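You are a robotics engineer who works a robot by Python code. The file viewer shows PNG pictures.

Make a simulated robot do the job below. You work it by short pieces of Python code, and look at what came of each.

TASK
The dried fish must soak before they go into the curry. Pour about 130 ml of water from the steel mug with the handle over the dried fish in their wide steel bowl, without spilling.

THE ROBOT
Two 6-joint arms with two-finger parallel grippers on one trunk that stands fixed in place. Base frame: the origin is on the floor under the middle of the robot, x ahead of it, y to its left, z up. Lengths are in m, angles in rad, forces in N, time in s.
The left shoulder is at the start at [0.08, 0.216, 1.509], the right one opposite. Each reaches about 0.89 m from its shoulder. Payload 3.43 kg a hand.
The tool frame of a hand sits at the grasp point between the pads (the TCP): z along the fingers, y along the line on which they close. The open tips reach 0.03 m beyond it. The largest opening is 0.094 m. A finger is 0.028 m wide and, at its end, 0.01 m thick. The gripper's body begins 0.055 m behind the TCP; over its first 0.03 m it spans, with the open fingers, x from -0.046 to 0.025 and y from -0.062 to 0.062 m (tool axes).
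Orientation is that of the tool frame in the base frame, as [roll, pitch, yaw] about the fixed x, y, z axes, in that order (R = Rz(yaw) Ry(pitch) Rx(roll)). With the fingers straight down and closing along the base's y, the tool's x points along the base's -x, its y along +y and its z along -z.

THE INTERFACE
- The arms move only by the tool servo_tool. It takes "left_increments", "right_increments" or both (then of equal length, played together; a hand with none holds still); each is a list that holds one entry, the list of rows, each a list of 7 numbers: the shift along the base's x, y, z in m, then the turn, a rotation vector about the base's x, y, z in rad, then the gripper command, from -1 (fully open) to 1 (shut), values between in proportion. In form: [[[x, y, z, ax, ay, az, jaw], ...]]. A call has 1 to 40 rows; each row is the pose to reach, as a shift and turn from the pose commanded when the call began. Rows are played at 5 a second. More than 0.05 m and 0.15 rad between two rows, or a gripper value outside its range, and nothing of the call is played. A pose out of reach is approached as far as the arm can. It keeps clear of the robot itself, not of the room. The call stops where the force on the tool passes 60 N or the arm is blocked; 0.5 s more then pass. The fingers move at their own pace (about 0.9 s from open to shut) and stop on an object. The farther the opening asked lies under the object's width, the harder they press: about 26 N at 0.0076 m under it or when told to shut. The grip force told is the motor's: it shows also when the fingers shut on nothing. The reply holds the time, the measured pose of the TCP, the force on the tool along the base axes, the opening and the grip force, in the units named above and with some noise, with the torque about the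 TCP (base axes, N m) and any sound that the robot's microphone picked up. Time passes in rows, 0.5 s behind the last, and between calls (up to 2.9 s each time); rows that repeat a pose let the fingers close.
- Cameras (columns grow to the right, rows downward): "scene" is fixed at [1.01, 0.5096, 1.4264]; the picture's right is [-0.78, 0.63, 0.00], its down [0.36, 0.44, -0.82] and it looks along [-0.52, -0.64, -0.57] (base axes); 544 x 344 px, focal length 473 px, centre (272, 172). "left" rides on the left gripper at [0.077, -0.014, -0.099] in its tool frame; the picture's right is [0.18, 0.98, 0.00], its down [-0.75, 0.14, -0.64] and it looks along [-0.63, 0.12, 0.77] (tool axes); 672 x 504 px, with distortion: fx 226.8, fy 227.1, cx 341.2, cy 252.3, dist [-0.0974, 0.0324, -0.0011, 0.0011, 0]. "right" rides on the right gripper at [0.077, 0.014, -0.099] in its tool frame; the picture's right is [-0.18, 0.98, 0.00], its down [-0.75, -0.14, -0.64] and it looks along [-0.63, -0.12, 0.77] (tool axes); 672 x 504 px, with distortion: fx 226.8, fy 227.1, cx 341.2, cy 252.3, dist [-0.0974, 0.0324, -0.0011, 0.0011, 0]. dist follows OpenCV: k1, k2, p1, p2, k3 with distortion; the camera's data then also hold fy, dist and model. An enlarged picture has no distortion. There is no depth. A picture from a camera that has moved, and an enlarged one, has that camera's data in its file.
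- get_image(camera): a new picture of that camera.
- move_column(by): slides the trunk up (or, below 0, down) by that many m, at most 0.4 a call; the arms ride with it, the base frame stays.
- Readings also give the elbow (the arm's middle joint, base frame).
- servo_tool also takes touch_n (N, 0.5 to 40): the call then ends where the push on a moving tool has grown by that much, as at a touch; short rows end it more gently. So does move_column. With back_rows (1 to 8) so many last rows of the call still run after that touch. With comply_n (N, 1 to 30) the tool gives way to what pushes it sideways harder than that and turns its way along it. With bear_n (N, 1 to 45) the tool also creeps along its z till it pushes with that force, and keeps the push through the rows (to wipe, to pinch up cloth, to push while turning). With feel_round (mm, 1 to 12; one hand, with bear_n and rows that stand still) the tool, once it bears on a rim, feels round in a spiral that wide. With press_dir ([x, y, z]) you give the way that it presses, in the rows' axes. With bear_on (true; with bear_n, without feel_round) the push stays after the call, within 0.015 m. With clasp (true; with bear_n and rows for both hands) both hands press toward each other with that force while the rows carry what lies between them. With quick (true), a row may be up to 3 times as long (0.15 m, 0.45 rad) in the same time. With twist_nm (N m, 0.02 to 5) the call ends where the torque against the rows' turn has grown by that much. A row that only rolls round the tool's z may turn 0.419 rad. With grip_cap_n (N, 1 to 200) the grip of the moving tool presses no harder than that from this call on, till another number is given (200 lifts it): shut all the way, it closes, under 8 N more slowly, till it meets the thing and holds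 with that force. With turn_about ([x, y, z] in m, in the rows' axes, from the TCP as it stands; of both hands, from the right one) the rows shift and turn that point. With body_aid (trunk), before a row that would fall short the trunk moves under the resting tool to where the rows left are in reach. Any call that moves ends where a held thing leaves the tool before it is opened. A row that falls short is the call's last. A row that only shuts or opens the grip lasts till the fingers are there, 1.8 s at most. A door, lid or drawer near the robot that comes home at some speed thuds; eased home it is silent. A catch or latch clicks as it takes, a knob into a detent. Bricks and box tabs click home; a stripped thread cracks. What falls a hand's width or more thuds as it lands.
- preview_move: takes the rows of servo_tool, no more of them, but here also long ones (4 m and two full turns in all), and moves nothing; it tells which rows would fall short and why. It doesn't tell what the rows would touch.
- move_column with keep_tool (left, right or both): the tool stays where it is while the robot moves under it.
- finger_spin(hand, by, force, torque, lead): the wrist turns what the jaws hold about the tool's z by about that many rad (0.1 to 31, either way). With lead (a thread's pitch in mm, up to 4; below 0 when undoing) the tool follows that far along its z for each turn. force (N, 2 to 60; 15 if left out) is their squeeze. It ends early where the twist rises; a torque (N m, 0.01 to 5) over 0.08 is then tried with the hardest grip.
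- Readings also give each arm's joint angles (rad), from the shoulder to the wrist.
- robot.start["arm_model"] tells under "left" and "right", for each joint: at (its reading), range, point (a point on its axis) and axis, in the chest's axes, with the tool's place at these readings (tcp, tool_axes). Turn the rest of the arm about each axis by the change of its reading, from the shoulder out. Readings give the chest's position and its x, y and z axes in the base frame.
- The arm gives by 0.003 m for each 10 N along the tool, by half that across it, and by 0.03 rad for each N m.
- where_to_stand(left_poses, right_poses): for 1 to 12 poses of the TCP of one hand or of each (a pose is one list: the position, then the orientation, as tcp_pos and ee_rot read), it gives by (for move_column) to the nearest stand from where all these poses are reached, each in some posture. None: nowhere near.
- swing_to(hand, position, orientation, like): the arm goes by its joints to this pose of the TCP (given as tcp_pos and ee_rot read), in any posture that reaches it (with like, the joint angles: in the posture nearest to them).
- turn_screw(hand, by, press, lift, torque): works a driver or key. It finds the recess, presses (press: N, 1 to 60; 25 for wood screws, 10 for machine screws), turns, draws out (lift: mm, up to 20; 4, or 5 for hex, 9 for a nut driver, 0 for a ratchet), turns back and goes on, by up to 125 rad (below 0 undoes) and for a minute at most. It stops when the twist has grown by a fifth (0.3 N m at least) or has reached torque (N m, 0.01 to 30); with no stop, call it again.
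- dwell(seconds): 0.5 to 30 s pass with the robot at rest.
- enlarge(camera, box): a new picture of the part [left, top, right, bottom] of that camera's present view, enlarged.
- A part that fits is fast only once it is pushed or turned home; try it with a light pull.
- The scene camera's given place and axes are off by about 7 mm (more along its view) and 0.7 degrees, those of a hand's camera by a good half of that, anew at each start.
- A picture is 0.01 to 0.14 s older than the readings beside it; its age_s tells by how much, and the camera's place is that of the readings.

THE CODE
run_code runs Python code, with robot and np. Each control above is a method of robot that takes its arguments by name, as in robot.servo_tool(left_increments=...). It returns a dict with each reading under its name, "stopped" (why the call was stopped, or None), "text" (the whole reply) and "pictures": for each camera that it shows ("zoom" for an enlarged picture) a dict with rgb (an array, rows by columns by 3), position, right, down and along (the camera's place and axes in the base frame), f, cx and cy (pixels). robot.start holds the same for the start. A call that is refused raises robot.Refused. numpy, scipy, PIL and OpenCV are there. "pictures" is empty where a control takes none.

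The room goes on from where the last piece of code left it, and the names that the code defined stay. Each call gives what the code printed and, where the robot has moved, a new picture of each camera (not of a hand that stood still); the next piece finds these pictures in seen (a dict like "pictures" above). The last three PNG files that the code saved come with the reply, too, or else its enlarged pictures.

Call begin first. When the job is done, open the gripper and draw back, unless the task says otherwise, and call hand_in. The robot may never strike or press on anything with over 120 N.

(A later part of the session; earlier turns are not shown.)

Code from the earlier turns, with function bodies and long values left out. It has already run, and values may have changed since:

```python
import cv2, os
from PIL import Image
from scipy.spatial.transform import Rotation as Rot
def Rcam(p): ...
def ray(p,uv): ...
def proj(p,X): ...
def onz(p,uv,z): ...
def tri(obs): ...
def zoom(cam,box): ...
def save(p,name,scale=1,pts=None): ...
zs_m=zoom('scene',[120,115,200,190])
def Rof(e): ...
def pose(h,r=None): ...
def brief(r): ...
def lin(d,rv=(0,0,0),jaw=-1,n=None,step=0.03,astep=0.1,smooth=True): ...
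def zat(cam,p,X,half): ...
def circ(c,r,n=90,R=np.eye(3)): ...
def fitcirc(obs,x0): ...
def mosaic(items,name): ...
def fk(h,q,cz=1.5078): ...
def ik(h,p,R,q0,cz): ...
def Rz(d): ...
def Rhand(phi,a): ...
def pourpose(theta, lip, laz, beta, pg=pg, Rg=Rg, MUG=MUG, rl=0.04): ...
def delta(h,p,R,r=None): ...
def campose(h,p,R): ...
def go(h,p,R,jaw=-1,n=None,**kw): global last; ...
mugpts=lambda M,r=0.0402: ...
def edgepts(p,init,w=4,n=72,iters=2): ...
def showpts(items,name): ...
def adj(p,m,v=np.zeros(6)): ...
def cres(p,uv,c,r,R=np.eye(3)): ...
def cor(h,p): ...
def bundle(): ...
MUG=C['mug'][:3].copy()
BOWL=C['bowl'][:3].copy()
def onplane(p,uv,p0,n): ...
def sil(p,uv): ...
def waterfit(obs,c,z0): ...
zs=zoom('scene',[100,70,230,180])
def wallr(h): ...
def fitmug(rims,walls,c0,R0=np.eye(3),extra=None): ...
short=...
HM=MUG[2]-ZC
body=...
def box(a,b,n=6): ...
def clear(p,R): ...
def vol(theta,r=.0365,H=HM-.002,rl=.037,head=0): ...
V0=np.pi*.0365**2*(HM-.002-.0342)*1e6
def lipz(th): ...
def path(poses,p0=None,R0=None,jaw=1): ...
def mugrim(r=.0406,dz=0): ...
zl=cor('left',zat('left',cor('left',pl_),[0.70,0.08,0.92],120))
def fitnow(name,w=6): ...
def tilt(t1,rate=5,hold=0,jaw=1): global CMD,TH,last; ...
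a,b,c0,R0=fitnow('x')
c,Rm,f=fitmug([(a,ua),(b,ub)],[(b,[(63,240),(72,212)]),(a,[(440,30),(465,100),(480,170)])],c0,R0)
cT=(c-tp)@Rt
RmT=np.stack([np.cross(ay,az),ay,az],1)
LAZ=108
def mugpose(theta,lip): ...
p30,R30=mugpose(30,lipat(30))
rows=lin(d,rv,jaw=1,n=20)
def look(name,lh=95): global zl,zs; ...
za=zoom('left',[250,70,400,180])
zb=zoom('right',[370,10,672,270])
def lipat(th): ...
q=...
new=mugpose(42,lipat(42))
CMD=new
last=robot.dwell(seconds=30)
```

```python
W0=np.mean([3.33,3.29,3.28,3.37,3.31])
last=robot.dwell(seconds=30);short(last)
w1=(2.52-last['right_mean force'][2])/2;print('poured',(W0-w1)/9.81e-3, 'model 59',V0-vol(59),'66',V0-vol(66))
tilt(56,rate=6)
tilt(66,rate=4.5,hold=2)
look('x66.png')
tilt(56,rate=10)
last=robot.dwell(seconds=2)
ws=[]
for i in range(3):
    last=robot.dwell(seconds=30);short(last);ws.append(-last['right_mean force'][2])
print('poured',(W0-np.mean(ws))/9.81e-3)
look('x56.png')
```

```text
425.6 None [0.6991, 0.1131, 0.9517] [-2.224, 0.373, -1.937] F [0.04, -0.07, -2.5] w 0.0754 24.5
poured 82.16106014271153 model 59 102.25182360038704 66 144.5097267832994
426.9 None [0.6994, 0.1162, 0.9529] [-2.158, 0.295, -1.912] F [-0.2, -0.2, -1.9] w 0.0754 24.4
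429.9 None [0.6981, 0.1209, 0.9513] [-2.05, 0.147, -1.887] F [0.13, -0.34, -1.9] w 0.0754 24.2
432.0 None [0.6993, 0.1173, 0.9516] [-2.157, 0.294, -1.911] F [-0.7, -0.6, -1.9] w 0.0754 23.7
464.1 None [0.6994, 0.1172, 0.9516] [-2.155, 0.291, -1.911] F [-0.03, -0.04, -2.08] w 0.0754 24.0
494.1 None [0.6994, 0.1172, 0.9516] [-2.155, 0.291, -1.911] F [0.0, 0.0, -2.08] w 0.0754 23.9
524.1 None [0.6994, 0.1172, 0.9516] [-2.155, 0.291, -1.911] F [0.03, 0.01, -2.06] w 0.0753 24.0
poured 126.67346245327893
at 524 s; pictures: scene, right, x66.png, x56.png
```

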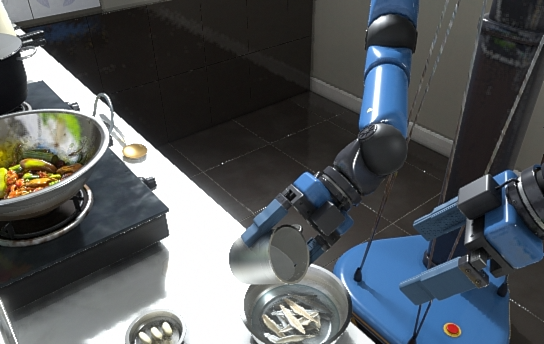

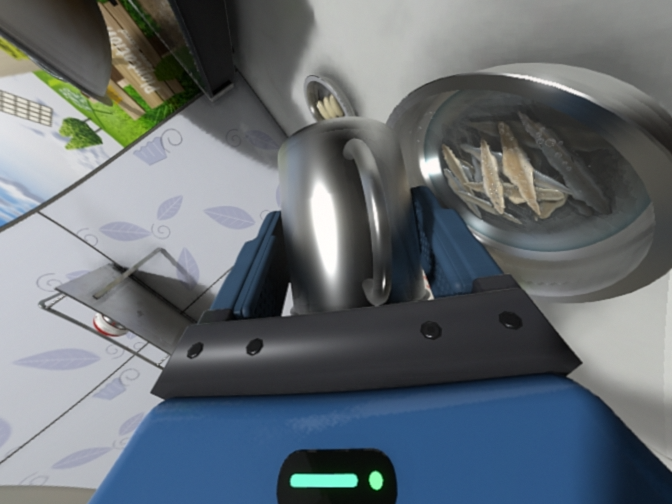

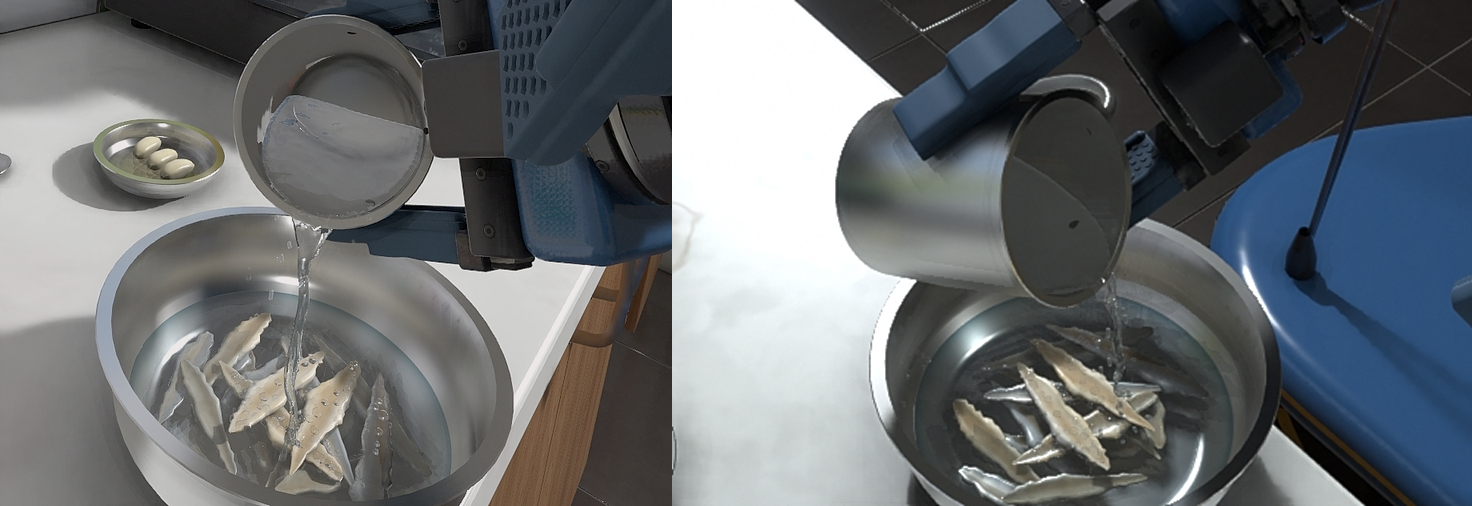

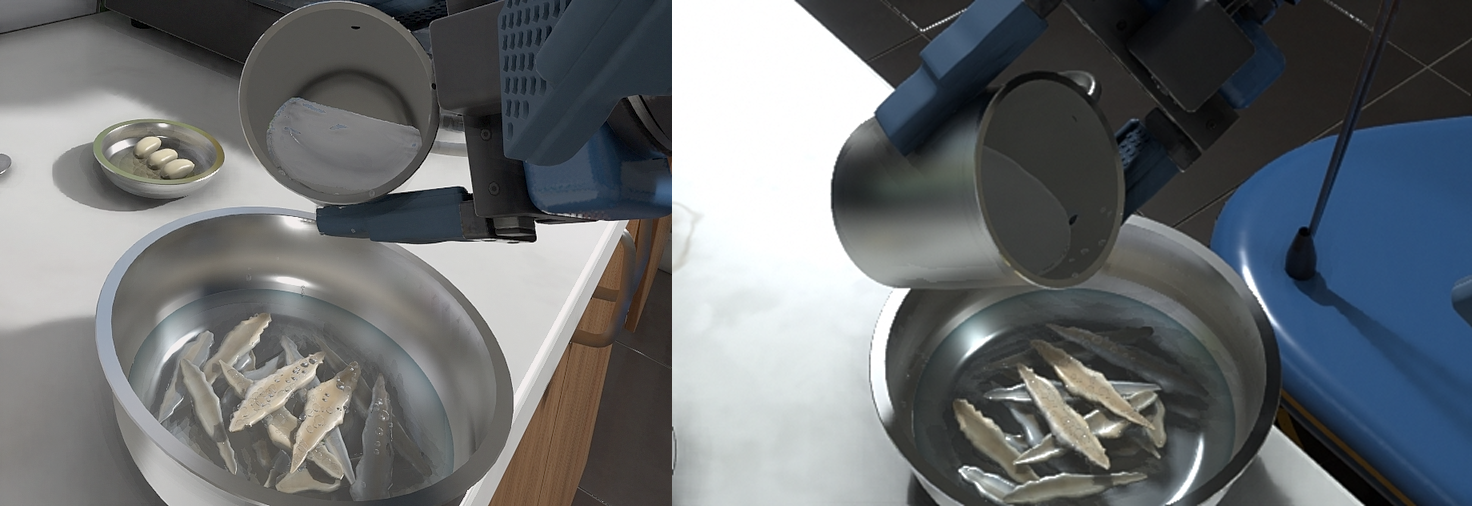

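```python
a_full,b_full,c_full,Rm_full=a,b,c.copy(),Rm.copy()
tilt(33,rate=6)
last=robot.dwell(seconds=6);short(last)
a,b,c0,R0=fitnow('x')
def enh(p,s=2): return cv2.resize(np.clip((p['rgb'].astype(float)-30)*2,0,255).astype(np.uint8),None,fx=s,fy=s,interpolation=cv2.INTER_CUBIC)
Image.fromarray(np.hstack([enh(a_full,1),enh(a,1)])).save('g1.png')
Image.fromarray(np.hstack([enh(b_full,1),enh(b,1)])).save('g2.png')
mosaic([(a,[mugrim()]),(b,[mugrim()])],'g3.png')
```

```text
528.2 None [0.702, 0.1086, 0.9535] [-2.449, 0.59, -2.041] F [0.4, -0.4, -1.5] w 0.0753 24.3
534.2 None [0.7021, 0.1084, 0.9535] [-2.449, 0.588, -2.041] F [-0.08, 0.01, -2.1] w 0.0753 24.1
at 534 s; pictures: scene, right, g1.png, g2.png, g3.png
```

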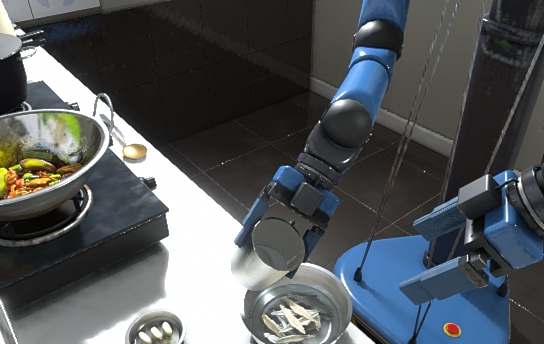

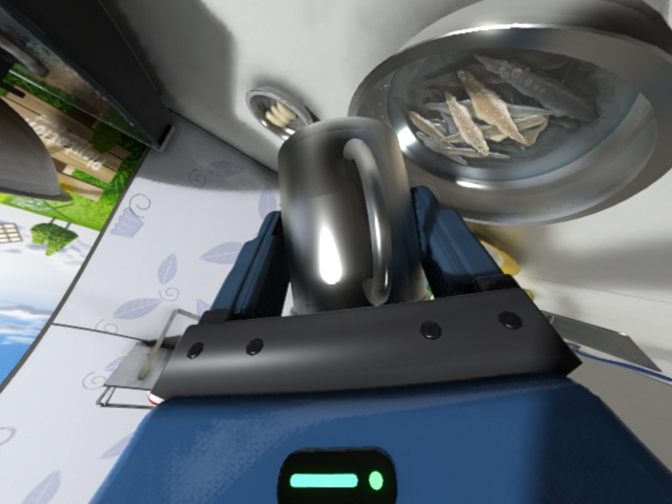

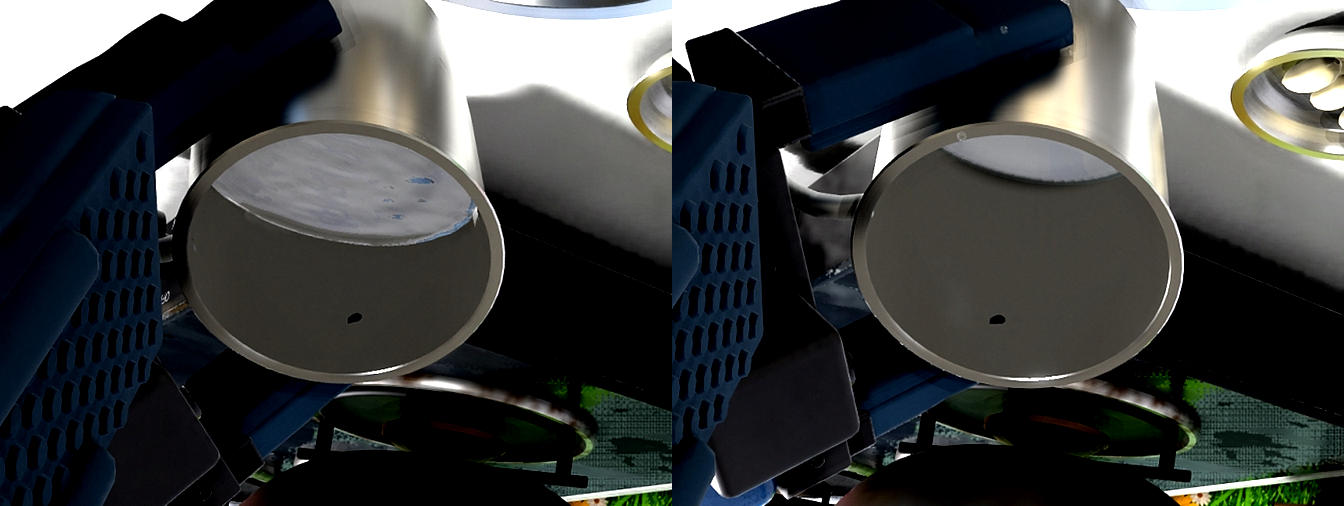

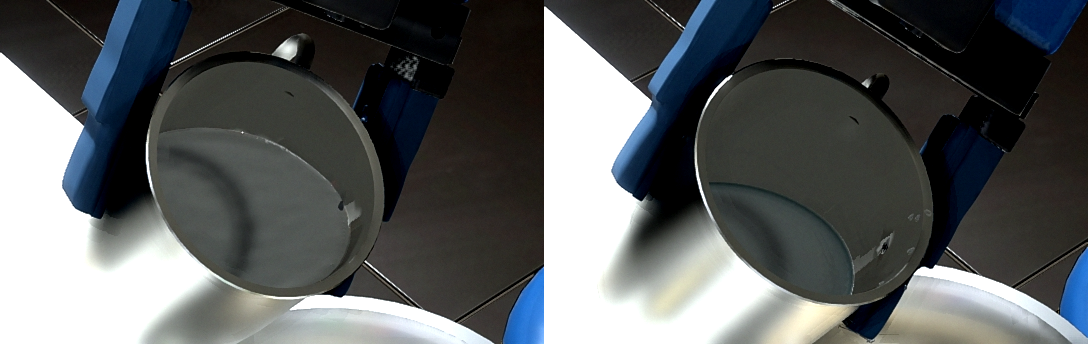

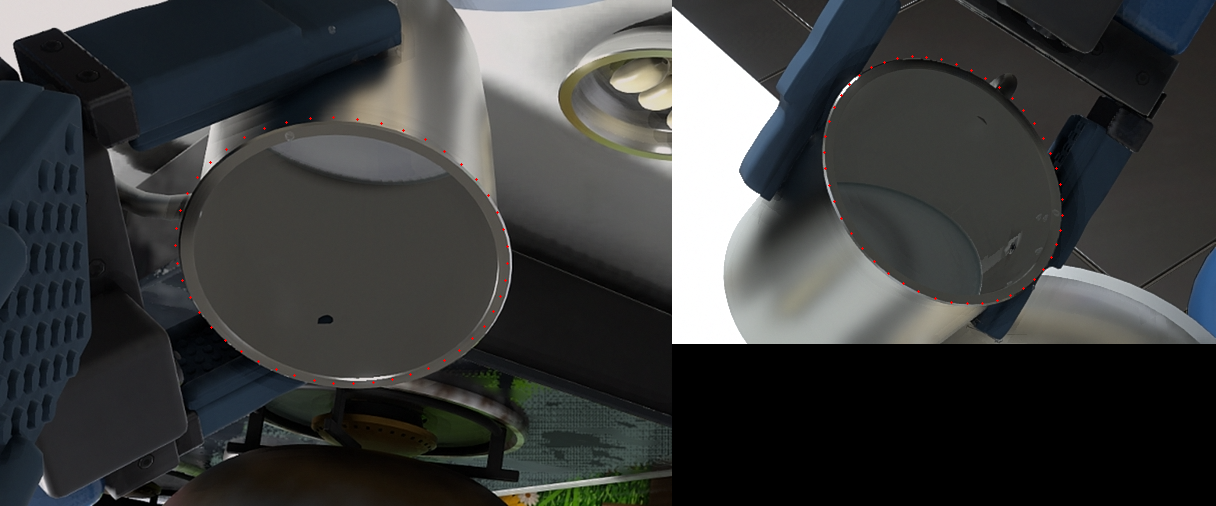

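```python
ua=edgepts(a,[(180,255),(225,162),(345,121),(460,165),(512,258),(475,340),(345,387),(228,340)],w=4)
ub=edgepts(b,proj(b,mugrim()),w=4)
c,Rm,f=fitmug([(a,ua),(b,ub)],[(b,[(53,265),(63,235)]),(a,[(470,30),(486,100),(494,170)])],c0,R0)
tp,Rt=pose('right');print('tilt',np.degrees(np.arccos(Rm[2,2])),'axis in tool',Rm[:,2]@Rt,RmT[:,2],'c',(c-tp)@Rt,cT)
def level(p,uv,c,Rm,r=.036):
    o=[]
    for v in ray(p,uv):
        P_=(p['position']-c)@Rm;d=v@Rm
        A=d[:2]@d[:2];B=2*P_[:2]@d[:2];Cc=P_[:2]@P_[:2]-r*r
        t=(-B+np.sqrt(B*B-4*A*Cc))/(2*A)
        o.append((c[2]-(p['position']+t*v)[2])/Rm[2,2])
    return np.array(o)
f1=level(b_full,[(170,131),(210,128),(245,134),(290,155),(325,185)],c_full,Rm_full);f2=level(a_full,[(240,209),(300,233),(380,246),(440,237)],c_full,Rm_full)
n1=level(b,[(176,183),(210,187),(250,203),(285,228),(305,260)],c,Rm);n2=level(a,[(290,162),(330,178),(380,184),(425,180)],c,Rm)
print(f1,f2,n1,n2)
print('ml',(n1.mean()-f1.mean())*np.pi*.036**2*1e6,(n2.mean()-f2.mean())*np.pi*.036**2*1e6)
```

```text
tilt 32.720698542421594 axis in tool [-0.7781 -0.0143 -0.6279] [-0.7873 -0.008  -0.6166] c [-0.0344 -0.0003 -0.0044] [-0.0332  0.0003 -0.0047]
[0.0331 0.0338 0.0349 0.0373 0.0381] [0.0316 0.0324 0.0323 0.0331] [0.0668 0.0661 0.0667 0.0661 0.0654] [0.0643 0.0635 0.0645 0.0653]
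ml 125.1921085049411 130.31142758107825
at 534 s; pictures: none, as the robot has not moved
```

```python
az=np.array([-0.782,-0.010,-0.623]);az/=np.linalg.norm(az)
ay=np.array([0,1.,0]);ay-=az*(ay@az);ay/=np.linalg.norm(ay)
RmT=np.stack([np.cross(ay,az),ay,az],1);cT=np.array([-.034,0,-.0045]);bodyT=body@RmT.T+cT
def upright(cw,azi):
    R=Rz(azi)@RmT.T;return np.array(cw)-R@cT,R
pu,Ru=upright([BOWL[0],BOWL[1]-0.02,BOWL[2]+HM+0.028],30)
d,rv=delta('right',pu,Ru);rows=lin(d,rv,jaw=1,n=25);p0,R0=pose('right')
print(min(clear(p0+r_[:3],Rot.from_rotvec(r_[3:6]).as_matrix()@R0)[0] for r_ in np.array(rows)),robot.preview_move(right_increments=[rows])['text'])
last=robot.servo_tool(right_increments=[rows]);short(last)
last=robot.dwell(seconds=4);short(last)
for cw,azi in (([0.68,-0.10,0.998],5),([0.679,MUG[1],0.998],-24)):
    d,rv=delta('right',*upright(cw,azi));rows=lin(d,rv,jaw=1,n=36)
    pv=robot.preview_move(right_increments=[rows])['text'];print(pv)
    if 'short' in pv:break
    last=robot.servo_tool(right_increments=[rows]);short(last)
    if last['stopped'] or abs(last['right_gripper_width']-.0754)>.001:break
zb=cor('scene',zoom('scene',[105,80,215,190]))
save(zb,'h1.png',2,[mugrim()])
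```

```text
0.0199 every row is in reach
539.6 None [0.6887, 0.1291, 0.9595] [-3.138, 0.901, -2.616] F [-1.2, 0.0, -1.9] w 0.0753 23.1
543.6 None [0.6886, 0.1288, 0.9595] [-3.132, 0.9, -2.612] F [0.01, -0.04, -2.08] w 0.0753 24.0
every row is in reach
550.8 None [0.662, -0.1008, 0.9674] [-3.129, 0.897, -3.039] F [-0.5, 0.2, -1.5] w 0.0753 24.1
every row is in reach
558.3 None [0.6625, -0.3327, 0.9693] [-3.116, 0.899, 2.736] F [0.0, 0.0, -1.9] w 0.0753 23.8
at 558 s; pictures: scene, right, h1.png
```

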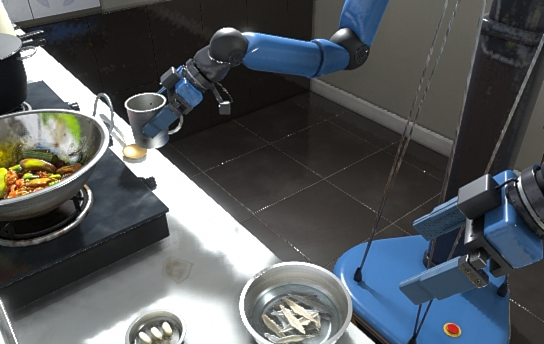

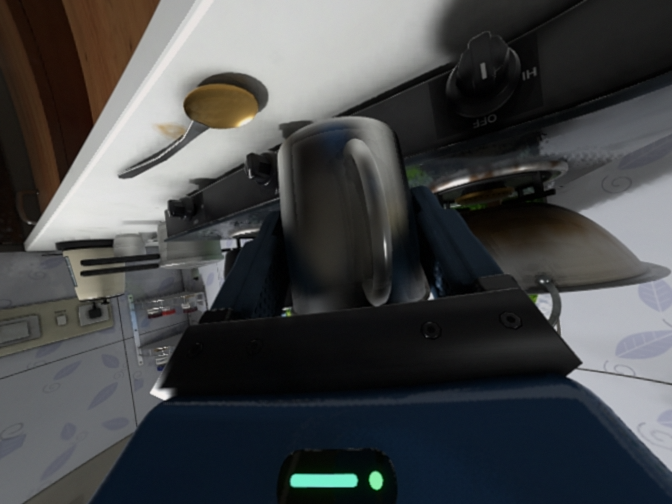

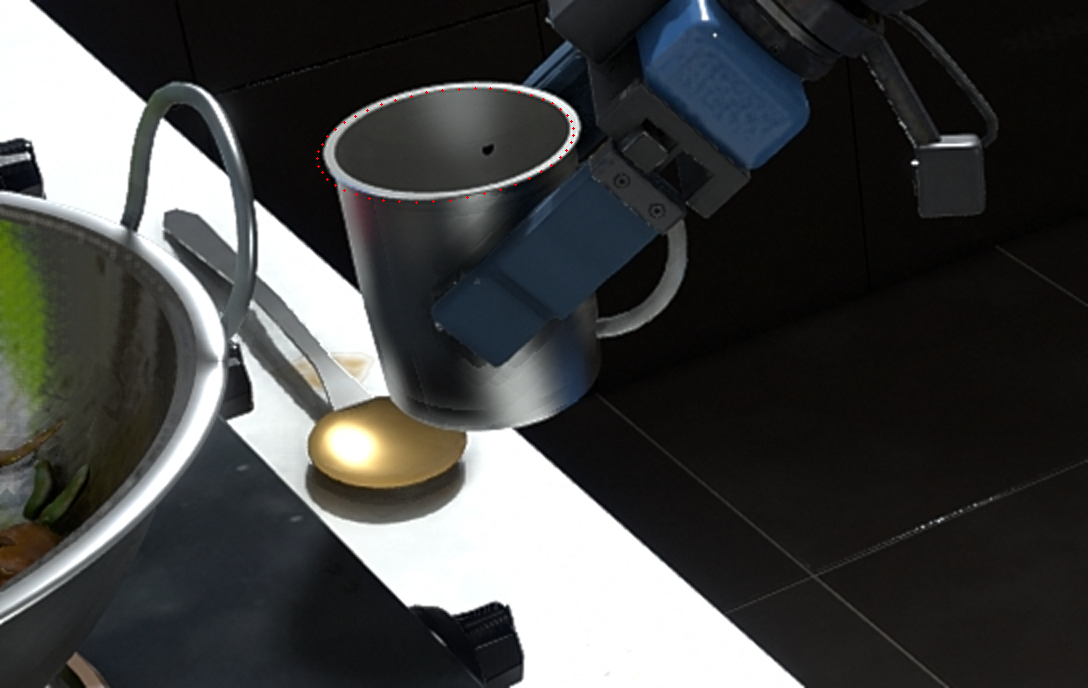

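```python
go('right',*upright(MUG+[0,0,0.010],-24),jaw=1,n=20,touch_n=4);short(last)
if not last['stopped']:
    last=robot.servo_tool(right_increments=[lin([0,0,-0.015],jaw=1,n=15,smooth=False)],touch_n=3);short(last)
last=robot.dwell(seconds=3);short(last)
tp,Rt=pose('right');print(tp+Rt@cT,(Rt@RmT)[:,2])
zb=cor('scene',zoom('scene',[110,100,230,200]))
save(zb,'h2.png',2,[mugrim()])
```

```text
562.9 None [0.6697, -0.3331, 0.8933] [-3.127, 0.9, 2.735] F [0.4, -0.7, -1.6] w 0.0753 23.7
566.4 stopped in row 15 (right hand): the force on the tool changed by as much as was asked; the commanded pose now lies on the row's line, as far along as the tool got [0.6692, -0.3332, 0.8806] [-3.127, 0.9, 2.735] F [0.5, -0.3, -1.4] w 0.0753 23.9
569.4 None [0.6689, -0.3327, 0.8806] [-3.127, 0.9, 2.735] F [0.0, -0.09, -1.61] w 0.0753 24.2
[ 0.6851 -0.3396  0.91  ] [-0.0022 -0.0001  1.    ]
at 569 s; pictures: scene, right, h2.png
```

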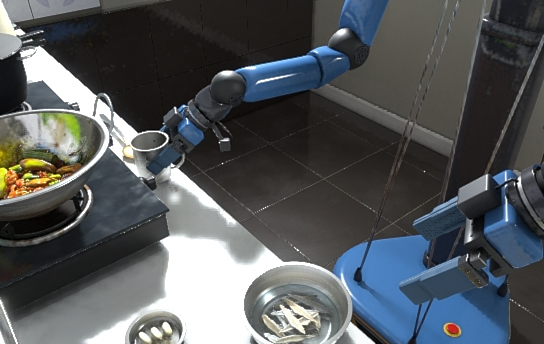

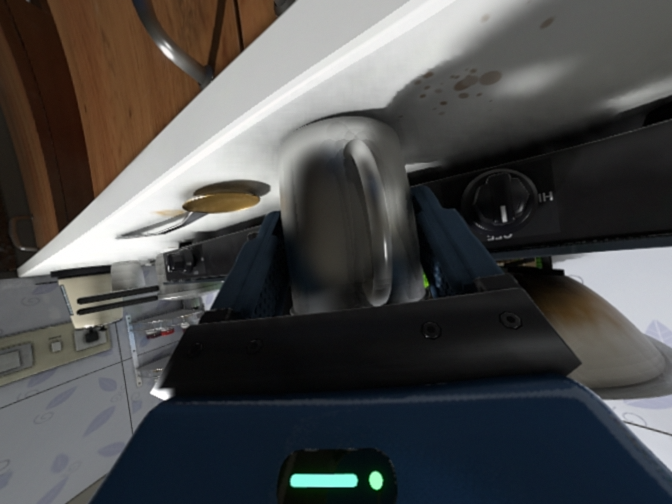

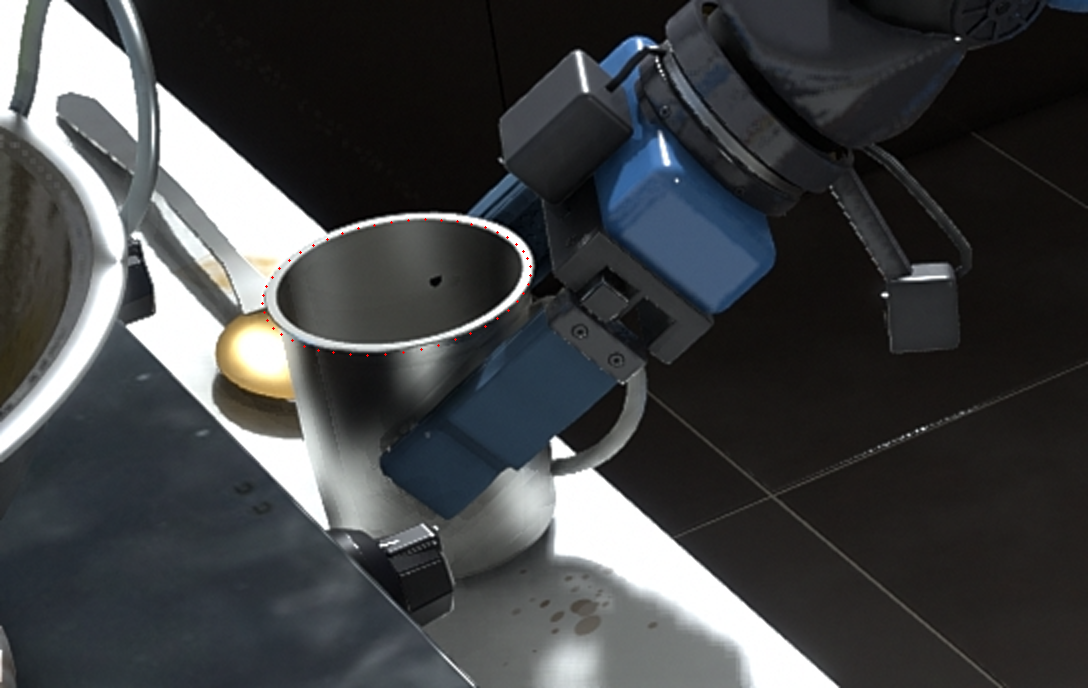

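```python
rows=lin([0,0,-0.0015],jaw=1,n=3);rows+=[rows[-1]]*6
last=robot.servo_tool(right_increments=[rows]);short(last)
rows=[[0]*6+[j] for j in list(np.linspace(-0.45,-1,10))+[-1,-1]]
last=robot.servo_tool(right_increments=[rows]);short(last)
tp,Rt=pose('right')
last=robot.servo_tool(right_increments=[lin(-0.11*Rt[:,2],jaw=-1,n=16)],touch_n=4);short(last)
zb=cor('scene',zoom('scene',[120,115,200,190]))
Image.fromarray(np.hstack([zs_m['rgb'],zb['rgb']])).save('h3.png')
```

```text
571.2 None [0.6688, -0.3327, 0.8804] [-3.134, 0.902, 2.732] F [2.03, -0.02, 2.55] w 0.0753 24.0
575.5 None [0.6691, -0.3329, 0.8805] [-3.131, 0.898, 2.732] F [0.04, -0.08, -0.26] w 0.0942 0.1
580.6 None [0.5908, -0.2972, 0.9483] [-3.129, 0.898, 2.732] F [-0.2, -0.8, 0.9] w 0.0942 0.0
at 581 s; pictures: scene, right, h3.png
```

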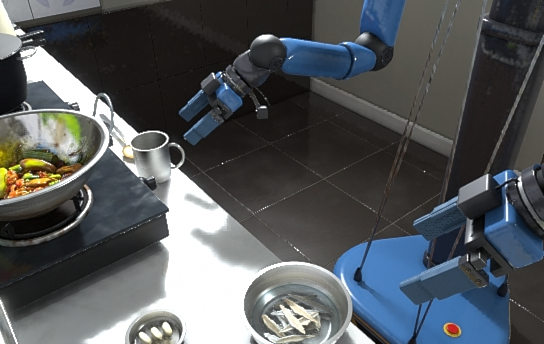

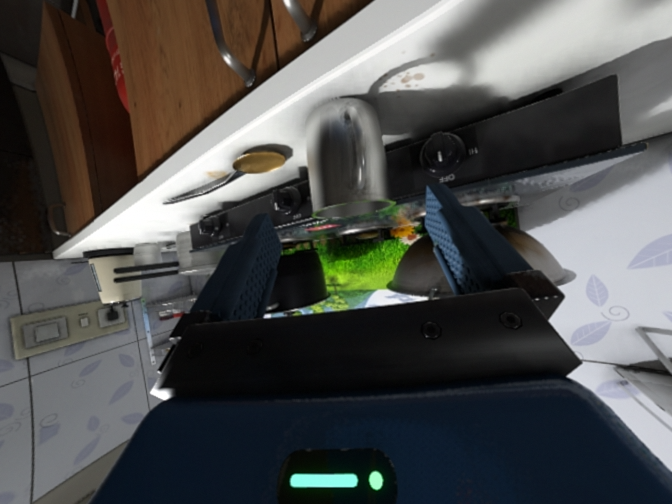

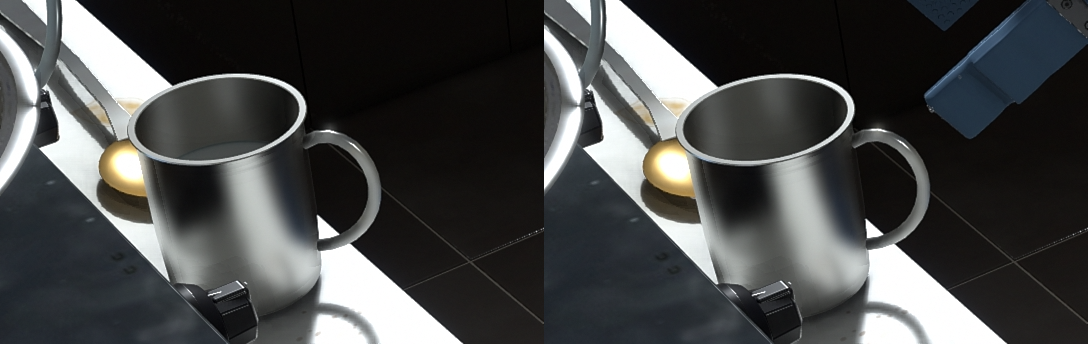

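```python
R_=lin([-0.06,0.02,0.10],n=12);L_=lin([-0.06,0.02,0.02],n=12)
pv=robot.preview_move(right_increments=[R_],left_increments=[L_])['text'];print(pv)
last=robot.servo_tool(right_increments=[R_],left_increments=[L_]);brief(last)
last=robot.dwell(seconds=3)
pl_=robot.get_image(camera='left')['pictures']['left']
za=zat('left',cor('left',pl_),[0.70,0.14,0.84],85)
zb=zoom('scene',[150,200,370,344]);zr_=zoom('right',[240,0,560,220])
Image.fromarray(np.clip(255*(cv2.resize(za['rgb'][::-1,::-1],None,fx=1.6,fy=1.6,interpolation=cv2.INTER_CUBIC)/255.)**0.9,0,255).astype(np.uint8)).save('e1.png');save(zb,'e2.png',2);save(zr_,'e3.png',1.5)
```

```text
every row is in reach
t 583.4 stopped None
left [0.5811, 0.339, 1.0783] [3.141, 0.733, 2.092] F [0.1, -1.1, 0.4] M [-0.04, 0.02, 0.01] w 0.094 0.0 q [0.513, 0.532, 0.0, 1.656, 0.833, -2.009, -1.122]
right [0.5329, -0.278, 1.0488] [-3.131, 0.898, 2.732] F [0.6, 0.3, 0.0] M [-0.01, 0.01, 0.01] w 0.0942 0.0 q [-0.01, -0.012, 0.0, 2.251, -0.339, -1.398, 0.332]
at 586 s; pictures: scene, right, left, e1.png, e2.png, e3.png
```

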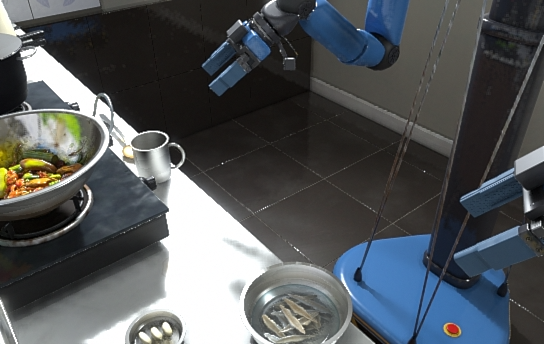

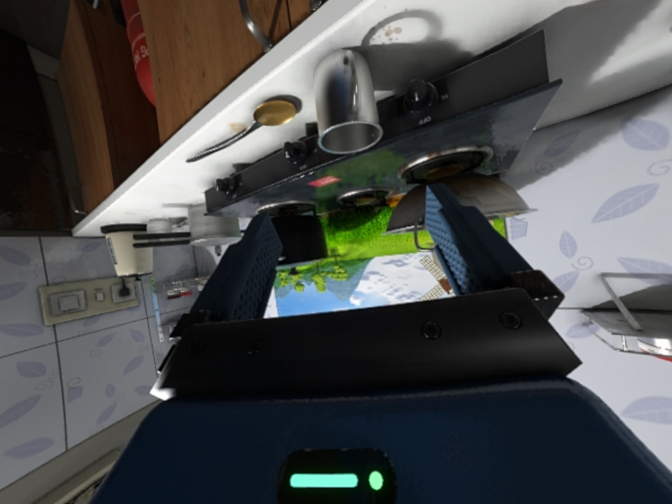

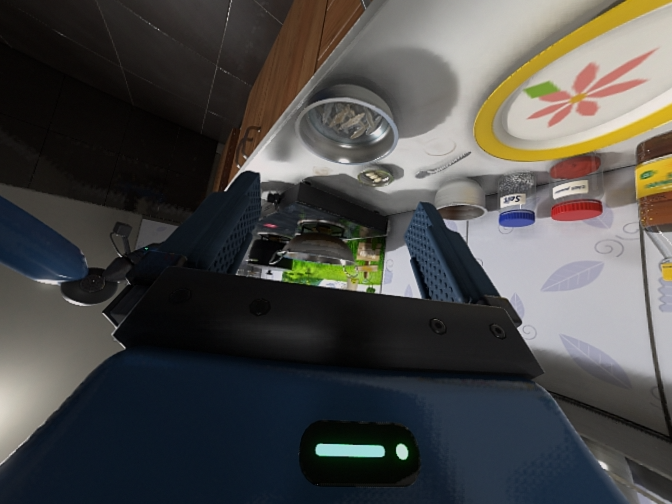

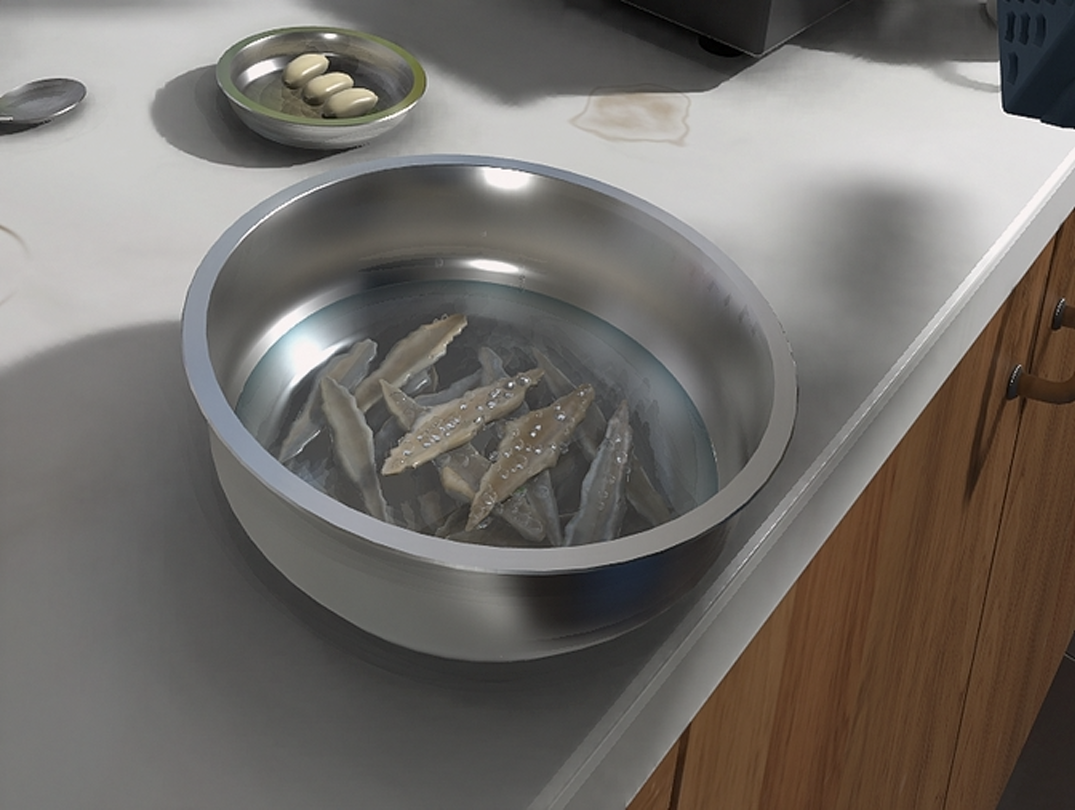

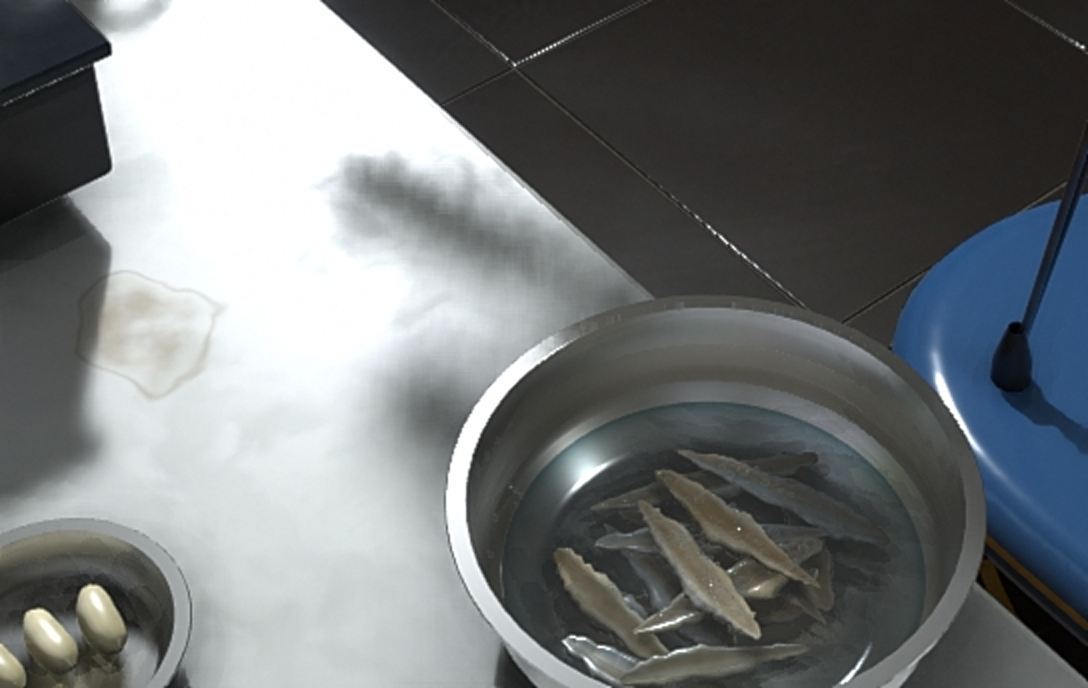

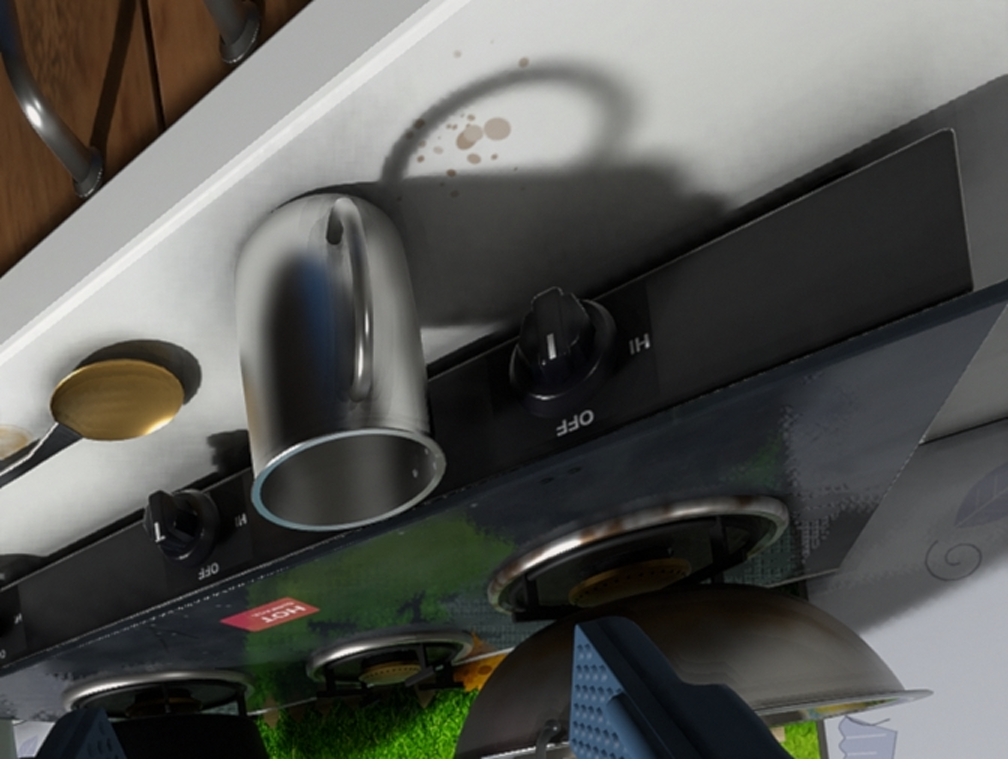

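Request:
hand_in()

```text
Handed in.
```

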